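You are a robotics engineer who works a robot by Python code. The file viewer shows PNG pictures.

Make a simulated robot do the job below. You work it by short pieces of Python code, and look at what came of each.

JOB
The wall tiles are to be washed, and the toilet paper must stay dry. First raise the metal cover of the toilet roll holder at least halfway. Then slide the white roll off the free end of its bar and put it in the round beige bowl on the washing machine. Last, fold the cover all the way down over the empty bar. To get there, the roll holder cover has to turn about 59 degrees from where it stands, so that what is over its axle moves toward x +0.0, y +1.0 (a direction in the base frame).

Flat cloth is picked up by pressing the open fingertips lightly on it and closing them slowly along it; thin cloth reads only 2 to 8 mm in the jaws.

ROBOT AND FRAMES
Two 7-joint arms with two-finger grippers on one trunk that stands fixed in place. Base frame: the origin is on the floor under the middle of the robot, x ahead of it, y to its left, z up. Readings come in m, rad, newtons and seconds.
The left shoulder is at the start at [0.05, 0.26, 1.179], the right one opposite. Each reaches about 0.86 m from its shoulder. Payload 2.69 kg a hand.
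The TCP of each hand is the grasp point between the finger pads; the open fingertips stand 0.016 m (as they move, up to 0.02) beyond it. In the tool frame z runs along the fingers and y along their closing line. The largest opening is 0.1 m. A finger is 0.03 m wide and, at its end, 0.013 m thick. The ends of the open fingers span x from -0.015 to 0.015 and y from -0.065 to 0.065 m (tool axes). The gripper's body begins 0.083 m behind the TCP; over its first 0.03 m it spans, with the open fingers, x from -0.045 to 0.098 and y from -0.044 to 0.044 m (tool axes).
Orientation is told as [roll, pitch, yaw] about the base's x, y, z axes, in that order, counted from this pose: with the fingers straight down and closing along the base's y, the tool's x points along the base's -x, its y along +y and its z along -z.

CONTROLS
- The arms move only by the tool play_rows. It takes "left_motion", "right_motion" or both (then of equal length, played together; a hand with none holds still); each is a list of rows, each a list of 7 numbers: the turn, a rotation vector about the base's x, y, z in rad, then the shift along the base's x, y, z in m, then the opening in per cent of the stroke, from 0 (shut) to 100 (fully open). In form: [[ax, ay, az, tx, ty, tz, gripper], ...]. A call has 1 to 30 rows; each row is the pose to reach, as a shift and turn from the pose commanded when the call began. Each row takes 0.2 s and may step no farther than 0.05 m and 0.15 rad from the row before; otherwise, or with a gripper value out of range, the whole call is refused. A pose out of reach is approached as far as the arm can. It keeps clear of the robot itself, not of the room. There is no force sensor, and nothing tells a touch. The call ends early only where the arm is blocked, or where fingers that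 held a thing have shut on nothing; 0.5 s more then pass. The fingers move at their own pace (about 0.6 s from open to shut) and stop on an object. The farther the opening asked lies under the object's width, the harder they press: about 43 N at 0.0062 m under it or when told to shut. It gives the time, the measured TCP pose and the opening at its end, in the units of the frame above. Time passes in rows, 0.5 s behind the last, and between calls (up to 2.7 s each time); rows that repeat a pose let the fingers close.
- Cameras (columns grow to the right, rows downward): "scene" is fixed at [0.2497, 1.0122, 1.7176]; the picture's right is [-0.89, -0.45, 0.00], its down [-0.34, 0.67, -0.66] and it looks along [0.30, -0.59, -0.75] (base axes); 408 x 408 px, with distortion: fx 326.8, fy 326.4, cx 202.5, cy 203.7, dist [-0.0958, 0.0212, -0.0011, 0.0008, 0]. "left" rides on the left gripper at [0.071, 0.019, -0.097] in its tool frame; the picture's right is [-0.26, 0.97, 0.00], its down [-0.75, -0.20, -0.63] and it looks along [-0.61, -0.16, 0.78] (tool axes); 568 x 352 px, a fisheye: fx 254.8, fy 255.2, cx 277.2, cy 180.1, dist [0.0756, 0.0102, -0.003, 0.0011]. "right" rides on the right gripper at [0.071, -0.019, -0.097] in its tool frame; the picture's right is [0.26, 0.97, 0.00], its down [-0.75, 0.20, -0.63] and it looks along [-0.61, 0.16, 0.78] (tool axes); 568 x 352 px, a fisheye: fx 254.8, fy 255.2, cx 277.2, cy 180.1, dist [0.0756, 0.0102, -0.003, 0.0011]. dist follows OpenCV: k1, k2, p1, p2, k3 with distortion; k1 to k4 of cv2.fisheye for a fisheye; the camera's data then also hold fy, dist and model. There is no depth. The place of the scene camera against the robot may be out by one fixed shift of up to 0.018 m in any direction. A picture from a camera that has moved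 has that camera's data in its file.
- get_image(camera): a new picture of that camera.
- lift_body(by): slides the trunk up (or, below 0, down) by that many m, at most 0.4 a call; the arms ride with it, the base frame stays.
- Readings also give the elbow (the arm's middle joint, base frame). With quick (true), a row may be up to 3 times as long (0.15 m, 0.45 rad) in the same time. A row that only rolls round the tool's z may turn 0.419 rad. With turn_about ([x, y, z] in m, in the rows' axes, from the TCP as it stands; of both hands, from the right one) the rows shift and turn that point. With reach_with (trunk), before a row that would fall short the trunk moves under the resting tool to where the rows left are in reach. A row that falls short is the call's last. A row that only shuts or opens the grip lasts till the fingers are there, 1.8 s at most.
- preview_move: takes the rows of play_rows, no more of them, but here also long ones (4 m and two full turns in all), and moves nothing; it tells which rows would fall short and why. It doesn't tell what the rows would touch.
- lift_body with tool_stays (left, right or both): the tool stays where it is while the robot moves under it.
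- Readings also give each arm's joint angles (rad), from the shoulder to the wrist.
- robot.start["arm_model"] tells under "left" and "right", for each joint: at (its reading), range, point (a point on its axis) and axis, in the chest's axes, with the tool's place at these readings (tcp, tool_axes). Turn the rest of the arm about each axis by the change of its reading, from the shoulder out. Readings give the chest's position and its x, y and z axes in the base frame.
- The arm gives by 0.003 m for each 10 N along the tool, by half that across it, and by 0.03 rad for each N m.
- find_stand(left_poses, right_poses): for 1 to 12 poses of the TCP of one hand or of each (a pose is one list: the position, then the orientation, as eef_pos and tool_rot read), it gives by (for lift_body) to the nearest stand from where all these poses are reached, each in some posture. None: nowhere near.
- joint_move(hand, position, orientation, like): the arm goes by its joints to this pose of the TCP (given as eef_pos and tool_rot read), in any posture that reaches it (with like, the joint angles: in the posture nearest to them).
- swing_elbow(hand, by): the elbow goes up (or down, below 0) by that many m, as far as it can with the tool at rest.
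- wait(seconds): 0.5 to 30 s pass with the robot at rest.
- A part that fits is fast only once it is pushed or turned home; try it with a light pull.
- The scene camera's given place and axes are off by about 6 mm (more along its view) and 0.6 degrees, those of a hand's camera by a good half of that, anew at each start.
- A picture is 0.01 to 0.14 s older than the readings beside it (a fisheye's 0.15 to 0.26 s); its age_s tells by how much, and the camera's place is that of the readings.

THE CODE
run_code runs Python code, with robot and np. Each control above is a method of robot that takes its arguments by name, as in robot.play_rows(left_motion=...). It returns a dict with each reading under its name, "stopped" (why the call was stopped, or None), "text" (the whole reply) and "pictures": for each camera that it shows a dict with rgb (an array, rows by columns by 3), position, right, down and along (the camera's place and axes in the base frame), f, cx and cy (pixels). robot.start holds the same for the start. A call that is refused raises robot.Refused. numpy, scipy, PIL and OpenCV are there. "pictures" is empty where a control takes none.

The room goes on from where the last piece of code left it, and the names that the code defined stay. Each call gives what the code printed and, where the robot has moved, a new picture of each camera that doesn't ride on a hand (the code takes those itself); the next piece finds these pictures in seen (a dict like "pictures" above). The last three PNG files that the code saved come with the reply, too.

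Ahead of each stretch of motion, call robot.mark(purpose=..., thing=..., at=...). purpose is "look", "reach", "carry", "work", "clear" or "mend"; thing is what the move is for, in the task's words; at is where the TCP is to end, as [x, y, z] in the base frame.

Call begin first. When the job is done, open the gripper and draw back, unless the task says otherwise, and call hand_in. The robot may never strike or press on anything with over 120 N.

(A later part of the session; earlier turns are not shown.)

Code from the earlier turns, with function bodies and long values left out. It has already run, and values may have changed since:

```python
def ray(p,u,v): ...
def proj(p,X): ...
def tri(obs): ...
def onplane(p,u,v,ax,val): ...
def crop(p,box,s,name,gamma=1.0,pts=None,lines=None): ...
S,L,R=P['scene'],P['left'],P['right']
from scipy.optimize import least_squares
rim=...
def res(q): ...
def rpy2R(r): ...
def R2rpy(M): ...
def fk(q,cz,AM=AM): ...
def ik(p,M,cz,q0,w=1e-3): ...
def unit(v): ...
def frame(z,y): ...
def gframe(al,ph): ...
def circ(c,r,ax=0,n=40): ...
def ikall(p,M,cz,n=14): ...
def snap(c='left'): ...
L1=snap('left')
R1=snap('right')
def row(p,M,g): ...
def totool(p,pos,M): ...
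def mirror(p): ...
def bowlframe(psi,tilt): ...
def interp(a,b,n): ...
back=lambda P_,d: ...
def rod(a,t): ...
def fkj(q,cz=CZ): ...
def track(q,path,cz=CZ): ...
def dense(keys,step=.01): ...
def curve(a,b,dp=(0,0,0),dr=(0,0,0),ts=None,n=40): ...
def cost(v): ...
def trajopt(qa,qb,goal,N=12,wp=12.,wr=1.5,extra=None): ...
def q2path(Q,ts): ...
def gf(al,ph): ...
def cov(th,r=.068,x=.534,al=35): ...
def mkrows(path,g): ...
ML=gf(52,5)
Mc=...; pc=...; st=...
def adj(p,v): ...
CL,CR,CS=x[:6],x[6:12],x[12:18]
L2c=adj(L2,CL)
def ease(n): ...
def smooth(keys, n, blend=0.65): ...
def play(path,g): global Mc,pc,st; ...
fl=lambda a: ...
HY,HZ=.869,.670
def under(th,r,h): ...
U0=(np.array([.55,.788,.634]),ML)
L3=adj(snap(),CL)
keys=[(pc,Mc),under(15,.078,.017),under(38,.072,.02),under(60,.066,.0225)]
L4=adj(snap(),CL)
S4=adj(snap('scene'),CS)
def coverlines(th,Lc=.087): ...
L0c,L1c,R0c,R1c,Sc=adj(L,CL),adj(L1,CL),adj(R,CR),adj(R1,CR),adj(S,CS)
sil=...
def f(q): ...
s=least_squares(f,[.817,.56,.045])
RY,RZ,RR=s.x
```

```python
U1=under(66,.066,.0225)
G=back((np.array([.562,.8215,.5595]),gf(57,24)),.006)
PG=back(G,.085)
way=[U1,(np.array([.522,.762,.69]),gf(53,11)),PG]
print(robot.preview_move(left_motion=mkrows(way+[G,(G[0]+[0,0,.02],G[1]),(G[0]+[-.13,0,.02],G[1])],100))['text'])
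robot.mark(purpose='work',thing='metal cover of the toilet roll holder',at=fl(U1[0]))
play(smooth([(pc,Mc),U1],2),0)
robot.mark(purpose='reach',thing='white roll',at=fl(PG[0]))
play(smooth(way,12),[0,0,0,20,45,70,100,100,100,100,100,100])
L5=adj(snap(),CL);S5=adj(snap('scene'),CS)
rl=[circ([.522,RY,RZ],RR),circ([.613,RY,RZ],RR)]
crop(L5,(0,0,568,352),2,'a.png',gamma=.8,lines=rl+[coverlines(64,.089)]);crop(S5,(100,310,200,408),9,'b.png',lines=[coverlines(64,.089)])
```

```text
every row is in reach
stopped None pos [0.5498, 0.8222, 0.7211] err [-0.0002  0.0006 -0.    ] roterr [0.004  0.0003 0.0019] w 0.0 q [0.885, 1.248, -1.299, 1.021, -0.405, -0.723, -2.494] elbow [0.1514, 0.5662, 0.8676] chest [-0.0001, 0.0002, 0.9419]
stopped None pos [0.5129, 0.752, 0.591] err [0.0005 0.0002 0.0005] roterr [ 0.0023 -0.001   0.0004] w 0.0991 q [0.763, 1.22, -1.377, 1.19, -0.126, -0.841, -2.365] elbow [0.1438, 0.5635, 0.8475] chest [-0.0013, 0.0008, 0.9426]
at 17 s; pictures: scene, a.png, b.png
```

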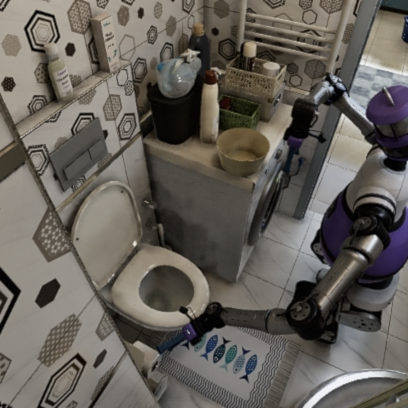

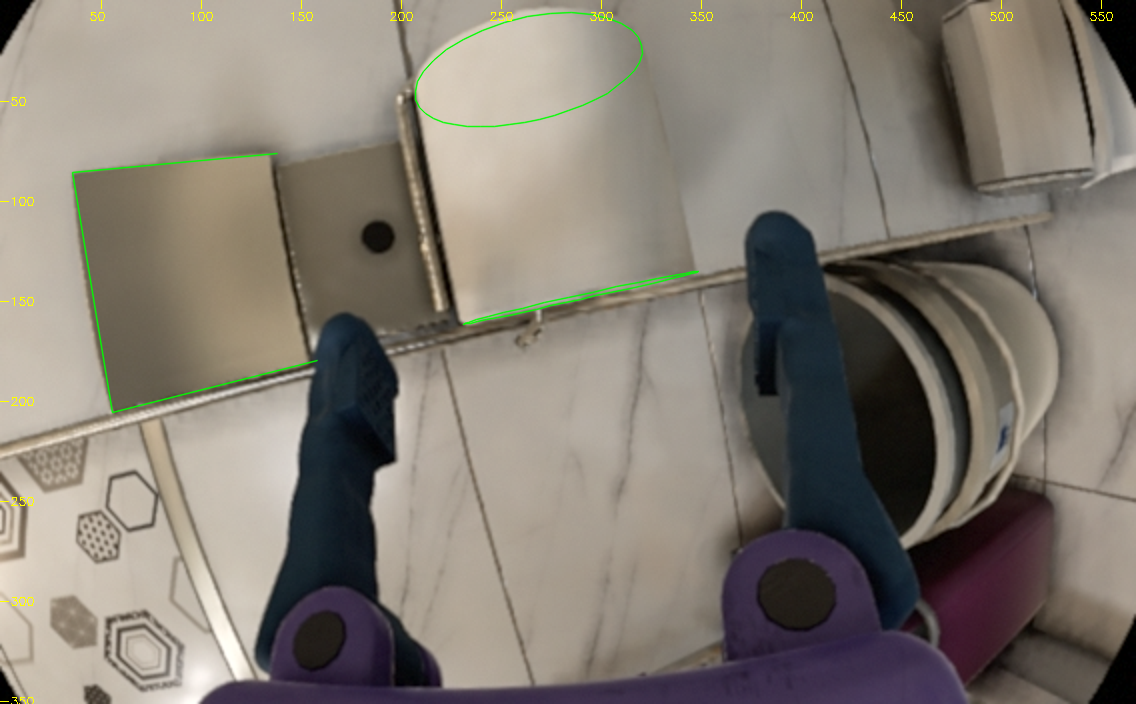

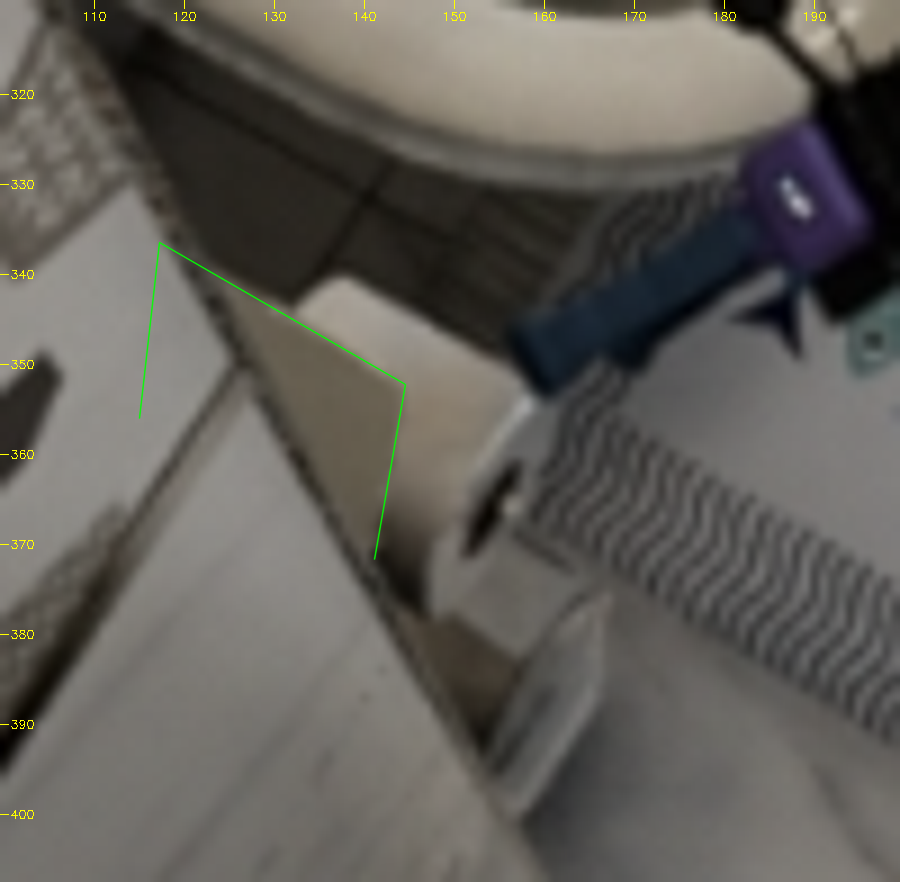

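```python
robot.mark(purpose='reach',thing='white roll',at=fl(G[0]))
play(smooth([(pc,Mc),G],9),100)
L6=adj(snap(),CL);S6=adj(snap('scene'),CS)
crop(L6,(0,0,568,352),2,'a.png',gamma=.8,lines=rl);crop(S6,(100,310,200,408),9,'b.png',lines=rl)
```

```text
stopped None pos [0.5582, 0.8167, 0.5611] err [-0.0005 -0.0002 -0.0004] roterr [ 0.0007  0.     -0.    ] w 0.0996 q [0.852, 0.885, -1.367, 0.445, -0.239, -0.431, -2.321] elbow [0.2205, 0.5007, 0.7952] chest [-0.0013, 0.0007, 0.9427]
at 19 s; pictures: scene, a.png, b.png
```

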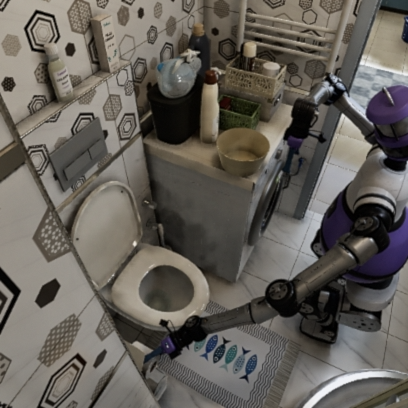

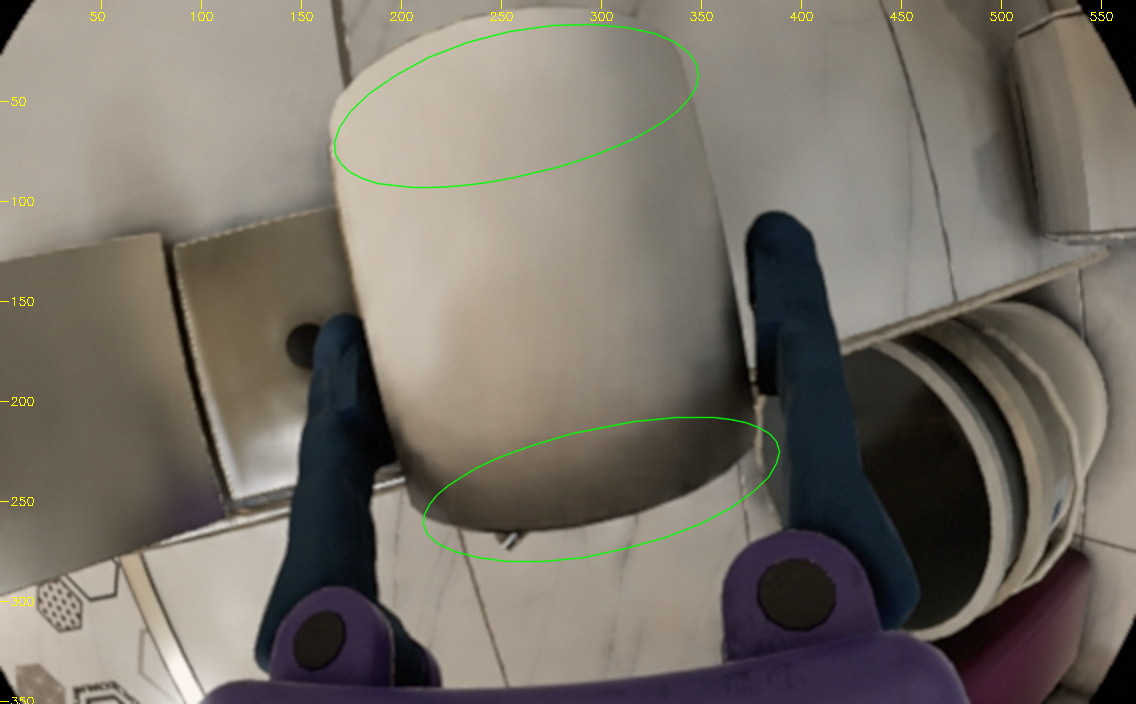

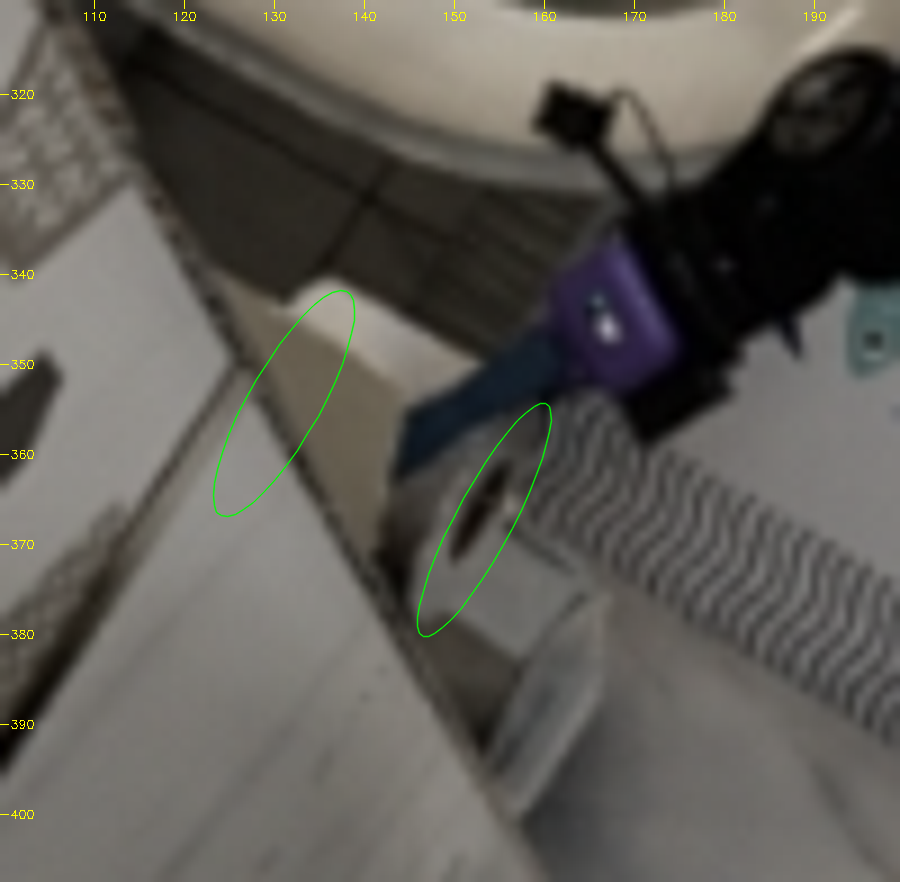

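```python
def fitroll(cam,side,near,far,x0,r=None,Lr=.091):
    # side: pixels on the two side outlines; near/far: pixels on the end rims
    def f(q):
        c=q[:3];a=unit([1,q[3],q[4]]) if not isinstance(x0,tuple) else None;rr=RR if r is None else r;o_=[]
        for u,v in side:
            o,d_=ray(cam,u,v);n=unit(np.cross(a,d_));o_.append(abs(n@(c-o))-rr)
        for pts,sg in((near,-1),(far,1)):
            for u,v in pts:
                o,d_=ray(cam,u,v);e=c+sg*a*Lr/2;b1=unit(np.cross(a,[0,0,1]));b2=np.cross(a,b1);t=np.linspace(0,2*np.pi,2000)[:,None]
                X=e+(rr-.0005)*(np.cos(t)*b1+np.sin(t)*b2)-o;o_.append(np.linalg.norm(np.cross(X,d_),axis=1).min())
        return o_
    s=least_squares(f,x0,diff_step=None,x_scale=[.001]*3+[.02]*2);return s.x,s.fun
crop(L6,(330,90,430,250),6,'a.png',gamma=.7);crop(L6,(140,130,280,290),6,'b.png',gamma=.7)
side=[(165.5,75),(173,120),(183,165),(201,235),(343,35),(356,100),(368,160),(375,205)]
for r in(.045,.046):
    q,e=fitroll(L6,side,[(235,264),(270,265.5),(310,259),(350,243)],[(205,21),(245,7),(285,3.5)],np.array([.571,.824,.561,0,0]),r=r);print(q,e.round(4),Mc.T@(q[:3]-pc))
```

```text
[ 0.5735  0.8231  0.5619 -0.0464 -0.0069] [-0.0003  0.     -0.0002 -0.0002  0.     -0.0008 -0.0002  0.0001  0.0002
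  0.0002  0.0004  0.0002  0.      0.0003  0.0002] [ 0.0094 -0.0028  0.0127]
[ 0.5736  0.8248  0.5615 -0.0463 -0.01  ] [-0.0006 -0.0004 -0.0006 -0.0007 -0.0004 -0.0012 -0.0006 -0.0002  0.0001
  0.0005  0.0007  0.0004  0.0003  0.0007  0.0006] [ 0.0085 -0.0031  0.0141]
at 19 s; pictures: a.png, b.png
```

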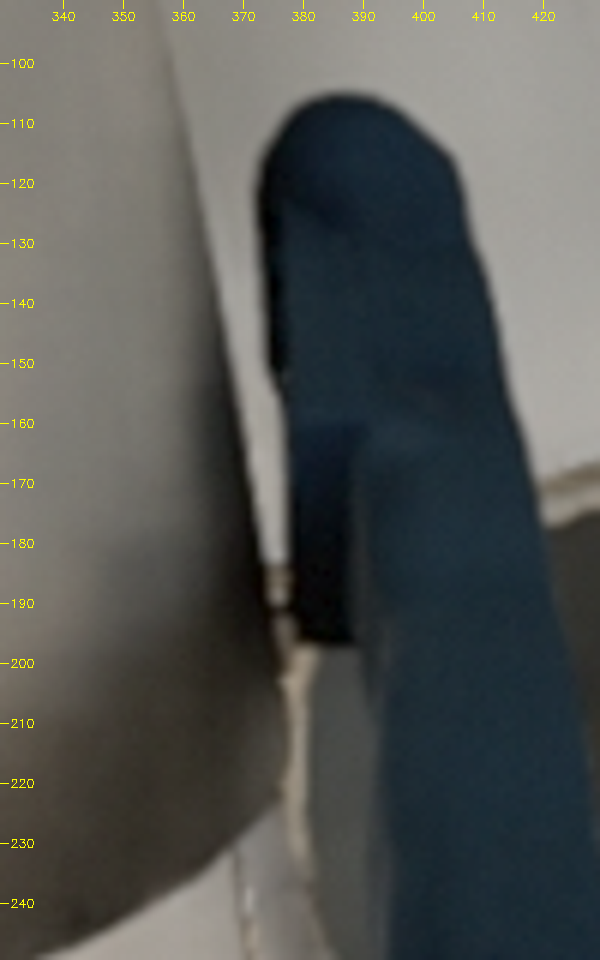

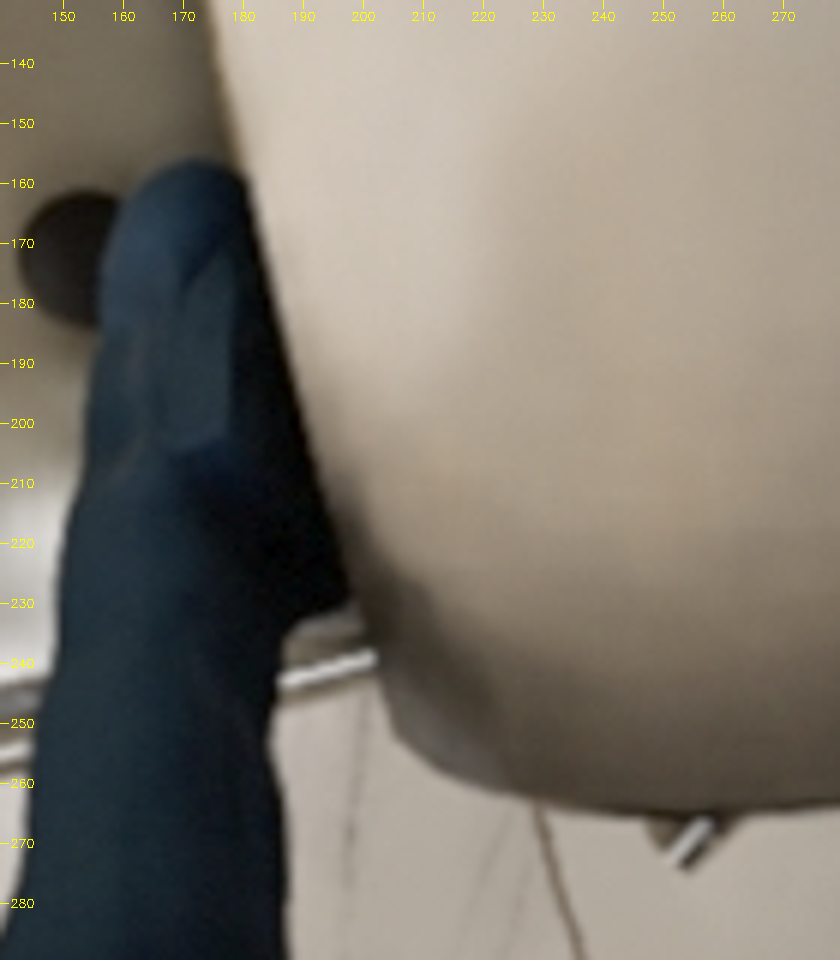

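```python
G2=(pc+np.array([.004,0,0])-Mc[:,1]*.003,Mc)
robot.mark(purpose='reach',thing='white roll',at=fl(G2[0]))
play([G2,G2,G2],[100,0,0])
L7=adj(snap(),CL)
crop(L7,(0,0,568,352),2,'a.png',gamma=.8,lines=rl)
```

```text
stopped None pos [0.5615, 0.8176, 0.5654] err [-0.0012 -0.0005  0.0011] roterr [-0.0009 -0.0083  0.0017] w 0.0775 q [0.864, 0.867, -1.365, 0.407, -0.248, -0.408, -2.314] elbow [0.2263, 0.4971, 0.7957] chest [-0.0015, 0.0005, 0.9427]
at 21 s; pictures: scene, a.png
```

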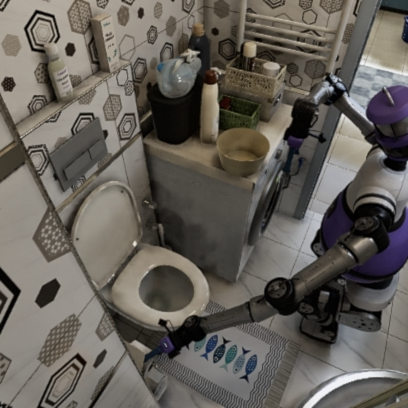

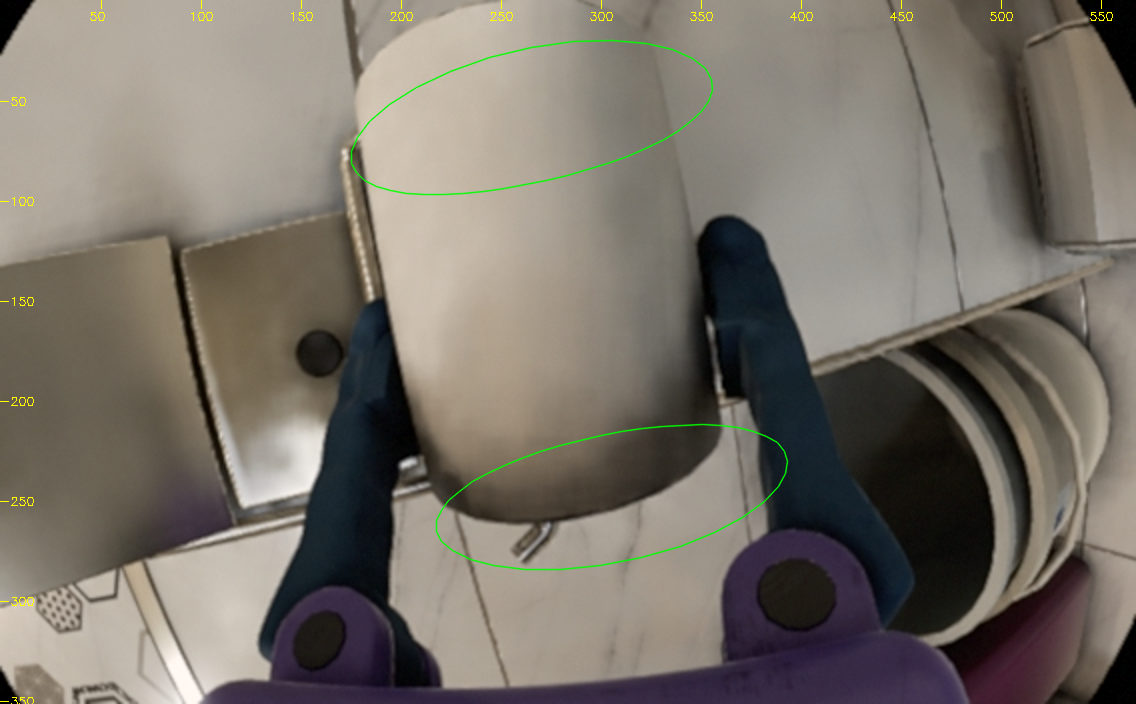

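```python
S7=adj(snap('scene'),CS);R7=adj(snap('right'),CR)
crop(S7,(120,325,180,390),14,'a.png',lines=rl);crop(R7,(460,150,540,240),11,'b.png',gamma=.7,lines=rl);crop(L7,(160,90,400,300),5,'c.png',gamma=.6)
print(robot.get_image(camera='left')['text'])
```

```text
taken
at 21 s; pictures: a.png, b.png, c.png
```

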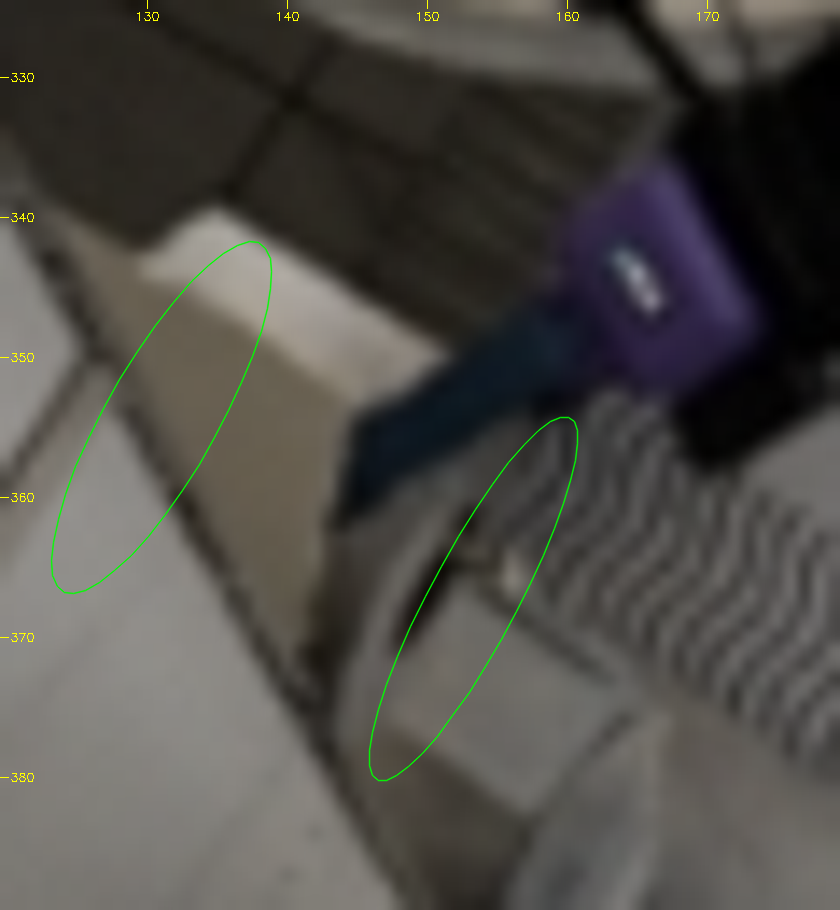

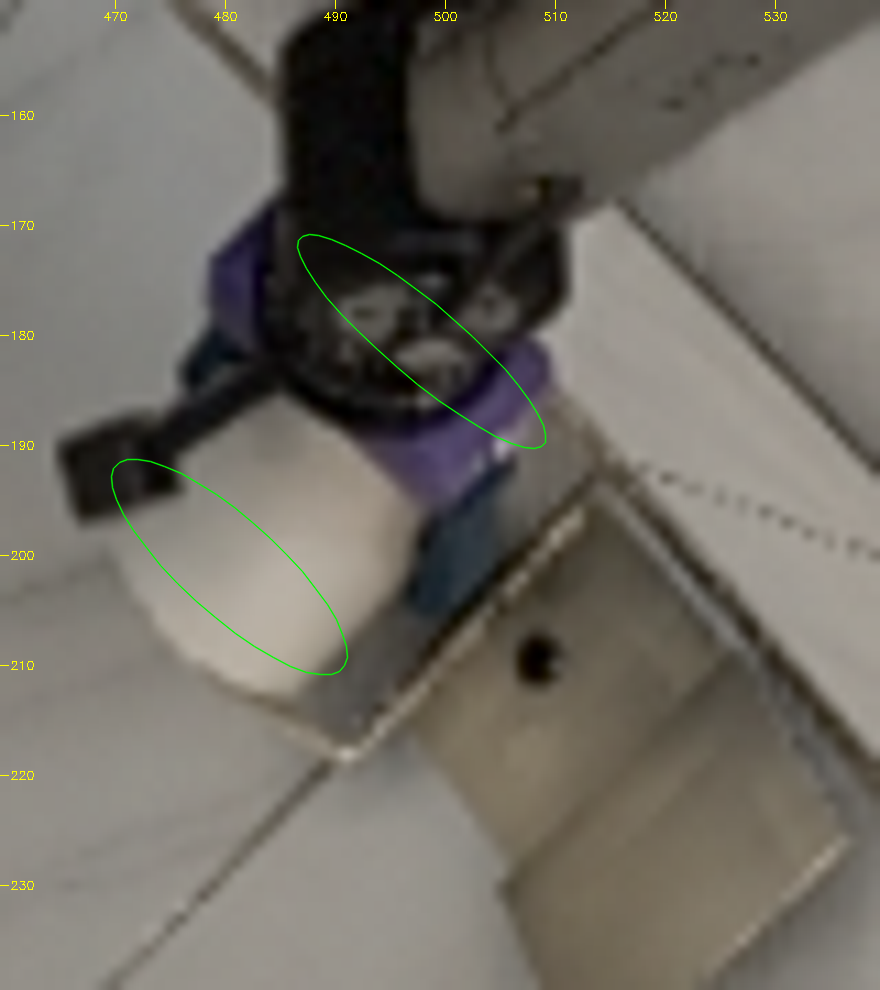

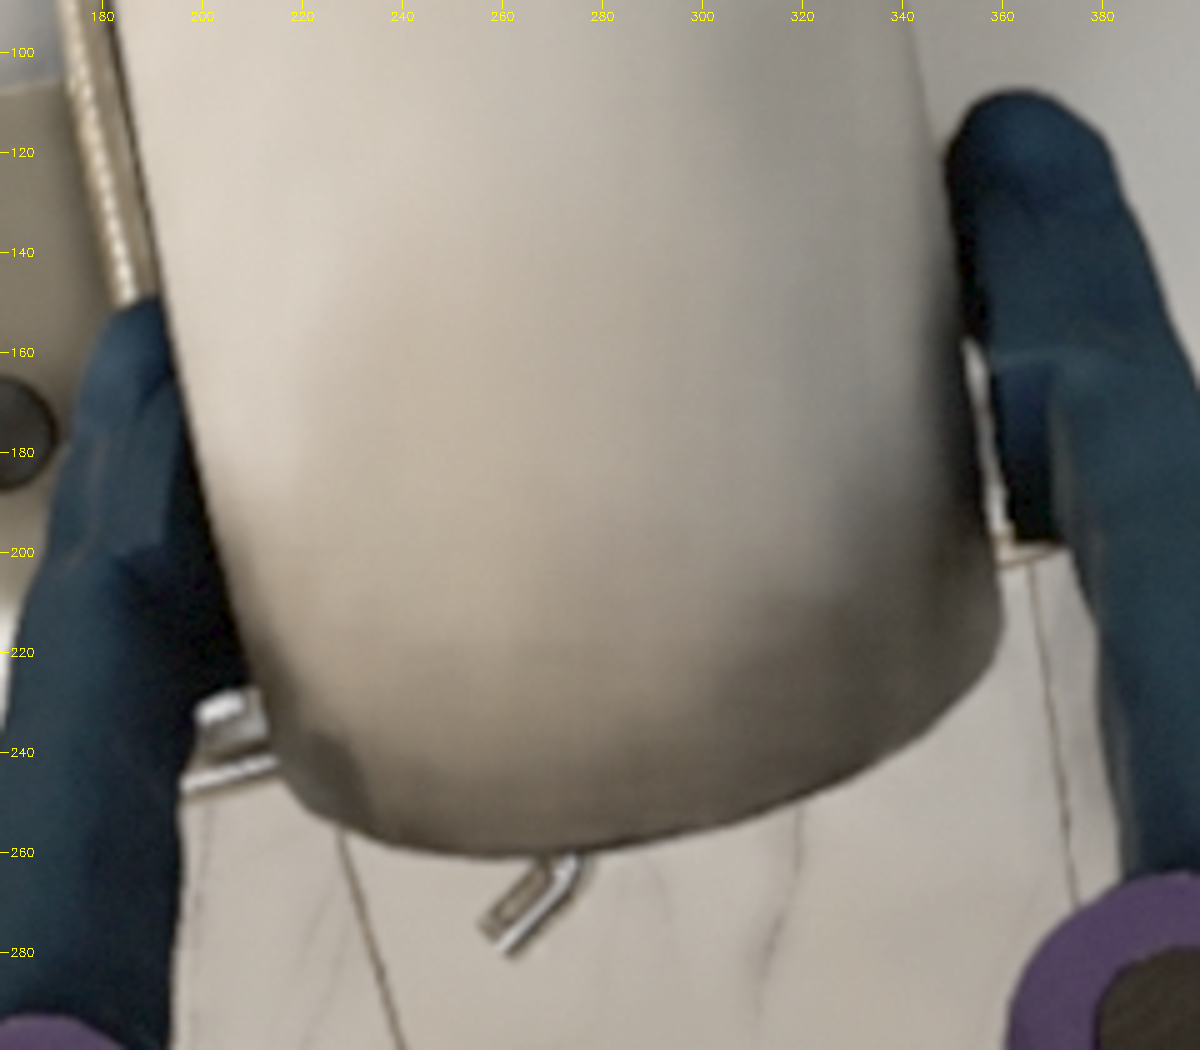

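```python
def rimpts(q,M,sg,n=600,Lr=.091):
    c=q[:3];a=unit(M@unit([np.sin(q[3]),q[4],np.cos(q[3])]));b1=unit(M[:,1]-a*(a@M[:,1]));b2=np.cross(a,b1);t=np.linspace(0,2*np.pi,n)[:,None]
    return c+sg*a*Lr/2+q[5]*np.cos(t)*b1+(2*.0455-q[5])*np.sin(t)*b2,a
def fitoval(cam,M,side,near,far,x0):
    def f(q):
        E,a=rimpts(q,M,0);o_=[]
        for u,v in side:
            o,d_=ray(cam,u,v);n=unit(np.cross(a,d_));n*=np.sign(n@(q[:3]-o));o_.append(((E-o)@n).min())
        for pts,sg in((near,-1),(far,1)):
            E,_=rimpts(q,M,sg,3000)
            for u,v in pts:
                o,d_=ray(cam,u,v);o_.append(np.linalg.norm(np.cross(E-o,d_),axis=1).min())
        return o_+[(q[5]-.0395)*.5]
    s=least_squares(f,x0,x_scale=[.001]*3+[.02]*2+[.001]);return s.x,s.fun
Mm=rpy2R(st['left_tool_rot']);pm=np.array(st['left_eef_pos'])
q7,e=fitoval(L7,Mm,[(178,55),(184,105),(192,150),(202,200),(212,237),(328,35),(342,100),(352,158),(358,200)],[(230,256),(260,261),(300,256),(340,239)],[(200,15),(230,3)],np.array([.583,.826,.562,1.,0,.0395]))
print(q7,e.round(4),Mm.T@(q7[:3]-pm),rimpts(q7,Mm,0)[1])
ls=[rimpts(q7,Mm,s_,40)[0] for s_ in(-1,1)]
crop(S7,(120,325,180,390),12,'a.png',lines=ls);crop(L7,(0,0,568,352),2,'b.png',lines=ls)
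print(onplane(S7,150.8,366,2,.562),onplane(S5,154.3,366,2,.5595))
```

```text
[0.5787 0.8283 0.5626 1.0088 0.0451 0.0385] [-0.0004  0.0002  0.0002  0.0003 -0.0003 -0.0002 -0.0001 -0.      0.
  0.0006  0.      0.0004  0.0003  0.0001  0.     -0.0005] [ 0.0085 -0.0016  0.0186] [ 0.9992 -0.0294 -0.0271]
[0.5316 0.8233 0.562 ] [0.5217 0.8173 0.5595]
at 21 s; pictures: a.png, b.png
```

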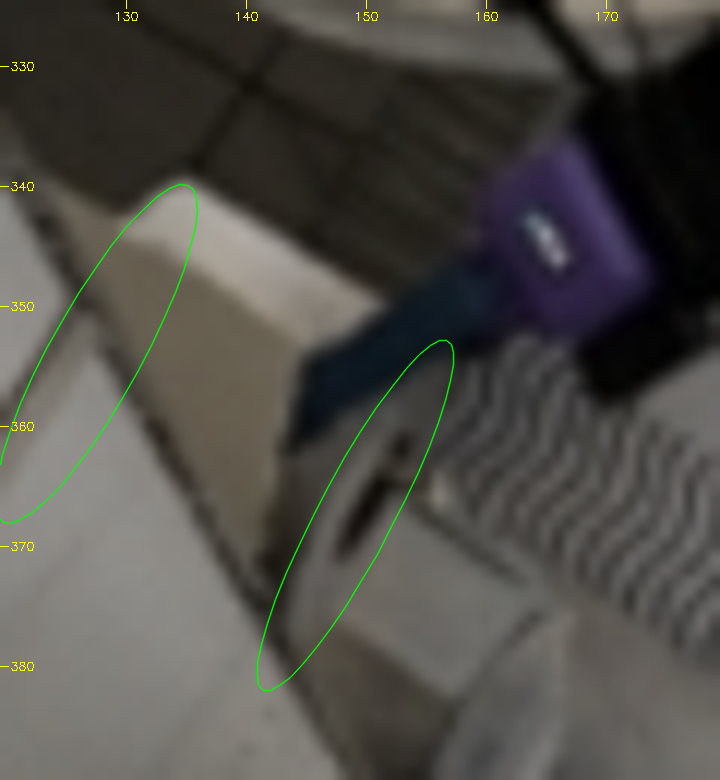

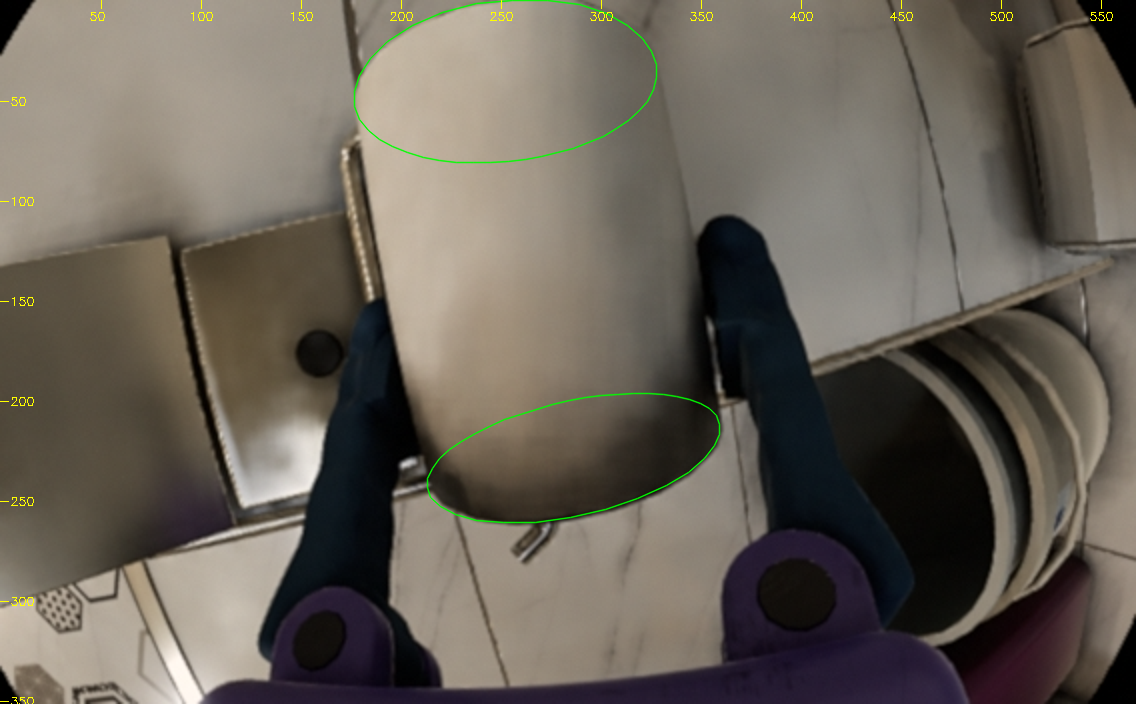

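```python
p0=pc.copy();Mg=Mc.copy()
keys=[(p0,Mg),(p0+[-.008,-.008,.0195],Mg),(p0+[-.05,-.008,.020],Mg)]
robot.mark(purpose='work',thing='white roll',at=fl(p0+[-.15,-.008,.021]))
play(smooth(keys,9),0)
L8=adj(snap(),CL);S8=adj(snap('scene'),CS)
def ovalnow():
    Mn=rpy2R(st['left_tool_rot']);q=q7.copy();q[:3]=np.array(st['left_eef_pos'])+Mn@Mm.T@(q7[:3]-pm);return [rimpts(q,Mn,s_,40)[0] for s_ in(-1,1)]
crop(S8,(120,325,200,400),11,'a.png',lines=ovalnow());crop(L8,(0,0,568,352),2,'b.png',lines=ovalnow())
```

```text
stopped None pos [0.5124, 0.8103, 0.5854] err [-0.0003  0.0002  0.0011] roterr [-0.0022 -0.0029  0.0018] w 0.0775 q [0.763, 1.164, -1.358, 0.923, -0.166, -0.628, -2.334] elbow [0.1558, 0.5558, 0.8379] chest [-0.0012, 0.0009, 0.9426]
at 23 s; pictures: scene, a.png, b.png
```

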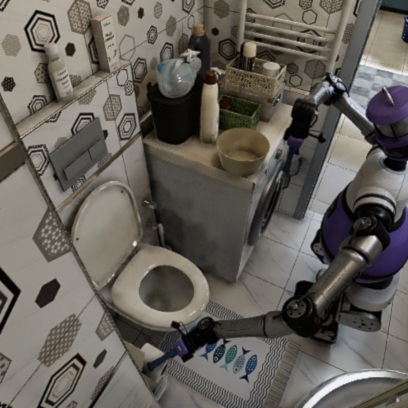

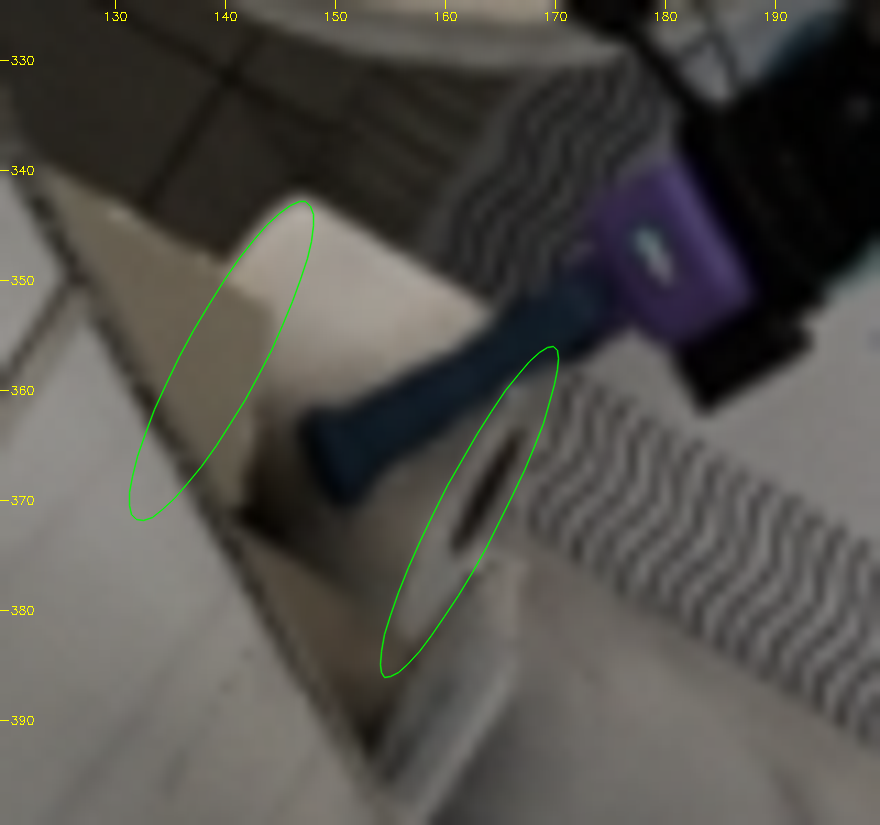

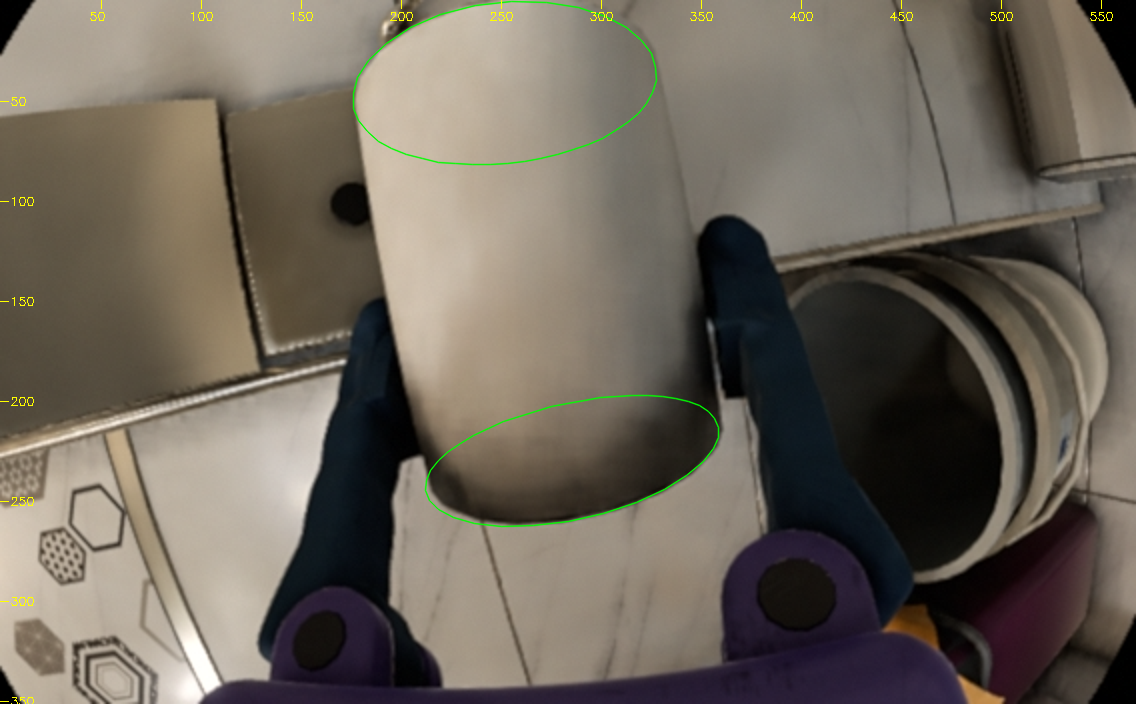

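```python
cams=dict(scene=Sc,left=L0c,right=R0c)
obs=[(cams[c],u,v) for c in rim for u,v in rim[c]]+[(R1c,u,v) for u,v in[(162,246.5),(200,248),(250,255),(290,272),(316,300),(300,322),(260,333),(220,334.5),(196,332)]]+[(L1c,u,v) for u,v in[(192,295),(220,300),(246,319),(228,333)]]
def circres(q,obs):
    X=circ(q[:3],q[3],2,3000);r=[]
    for p_,u,v in obs:
        o,d_=ray(p_,u,v);r.append(np.linalg.norm(np.cross(X-o,d_),axis=1).min())
    return r
s=least_squares(circres,[.565,.045,.945,.104],args=(obs,),x_scale=.001);print(s.x,s.fun.round(4));BW=s.x
ob2=[(R1c,165,210),(R1c,190,189),(R1c,222,184),(R1c,255,190),(R1c,280,207),(R0c,245,101.3),(R0c,228,104),(R0c,265,107),(Sc,243,176),(Sc,230,173.5),(L0c,215,175),(L1c,200,252)]
s=least_squares(lambda z:circres(np.r_[BW[:2],z],ob2),[.845,.075],x_scale=.001);print('outer base',s.x,s.fun.round(4))
ob3=[(R0c,u,v) for u,v in[(207.5,135),(215,155),(245,170),(270,163),(283,142)]]+[(Sc,243,149),(L0c,222,217),(R1c,235,266)]
s=least_squares(lambda z:circres(np.r_[BW[:2],z],ob3),[.845,.075],x_scale=.001);print('inner floor',s.x,s.fun.round(4));FLZ=s.x
print('wm corner',tri([(Sc,253.5,182.5),(R0c,295.3,103.5),(R1c,308,185.5),(L1c,217.5,240)]))
print('bottle base',onplane(Sc,209,141,2,.845),'basket corner',tri([(Sc,251,117),(R0c,147,160)]))
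ls=[circ(BW[:3],BW[3],2),circ(np.r_[BW[:2],FLZ[0]],FLZ[1],2)]
crop(R1c,(100,150,340,352),4,'a.png',gamma=.7,lines=ls);crop(Sc,(170,60,310,200),7,'b.png',lines=ls);crop(R0c,(60,80,320,300),4,'c.png',lines=ls)
```

```text
[0.5647 0.0451 0.9541 0.1028] [0.0011 0.0072 0.0046 0.0042 0.0011 0.0033 0.0041 0.0024 0.001  0.0009
 0.0002 0.0018 0.0027 0.0007 0.0009 0.002  0.0019 0.0006 0.001  0.0028
 0.0021 0.0002 0.0009 0.0016 0.0031 0.0042 0.0002 0.0015 0.0004 0.0019
 0.001  0.0003 0.0001 0.002  0.0039 0.0021 0.0017 0.0006 0.0031]
outer base [0.8546 0.0798] [0.0038 0.0012 0.0015 0.0003 0.0008 0.0021 0.0016 0.0026 0.0048 0.004
 0.0002 0.0016]
inner floor [0.8603 0.0754] [0.0005 0.0005 0.0007 0.0003 0.0005 0.0005 0.0012 0.0007]
wm corner (array([0.4748, 0.1224, 0.8447]), [0.001722615401554334, 0.0016594197627327822, 0.00043639950746344986, 0.002787452101245711])
bottle base [ 0.7414 -0.028   0.845 ] basket corner (array([ 0.591 , -0.1185,  0.9584]), [0.0036535999470127217, 0.0036535999470128024])
at 23 s; pictures: a.png, b.png, c.png
```

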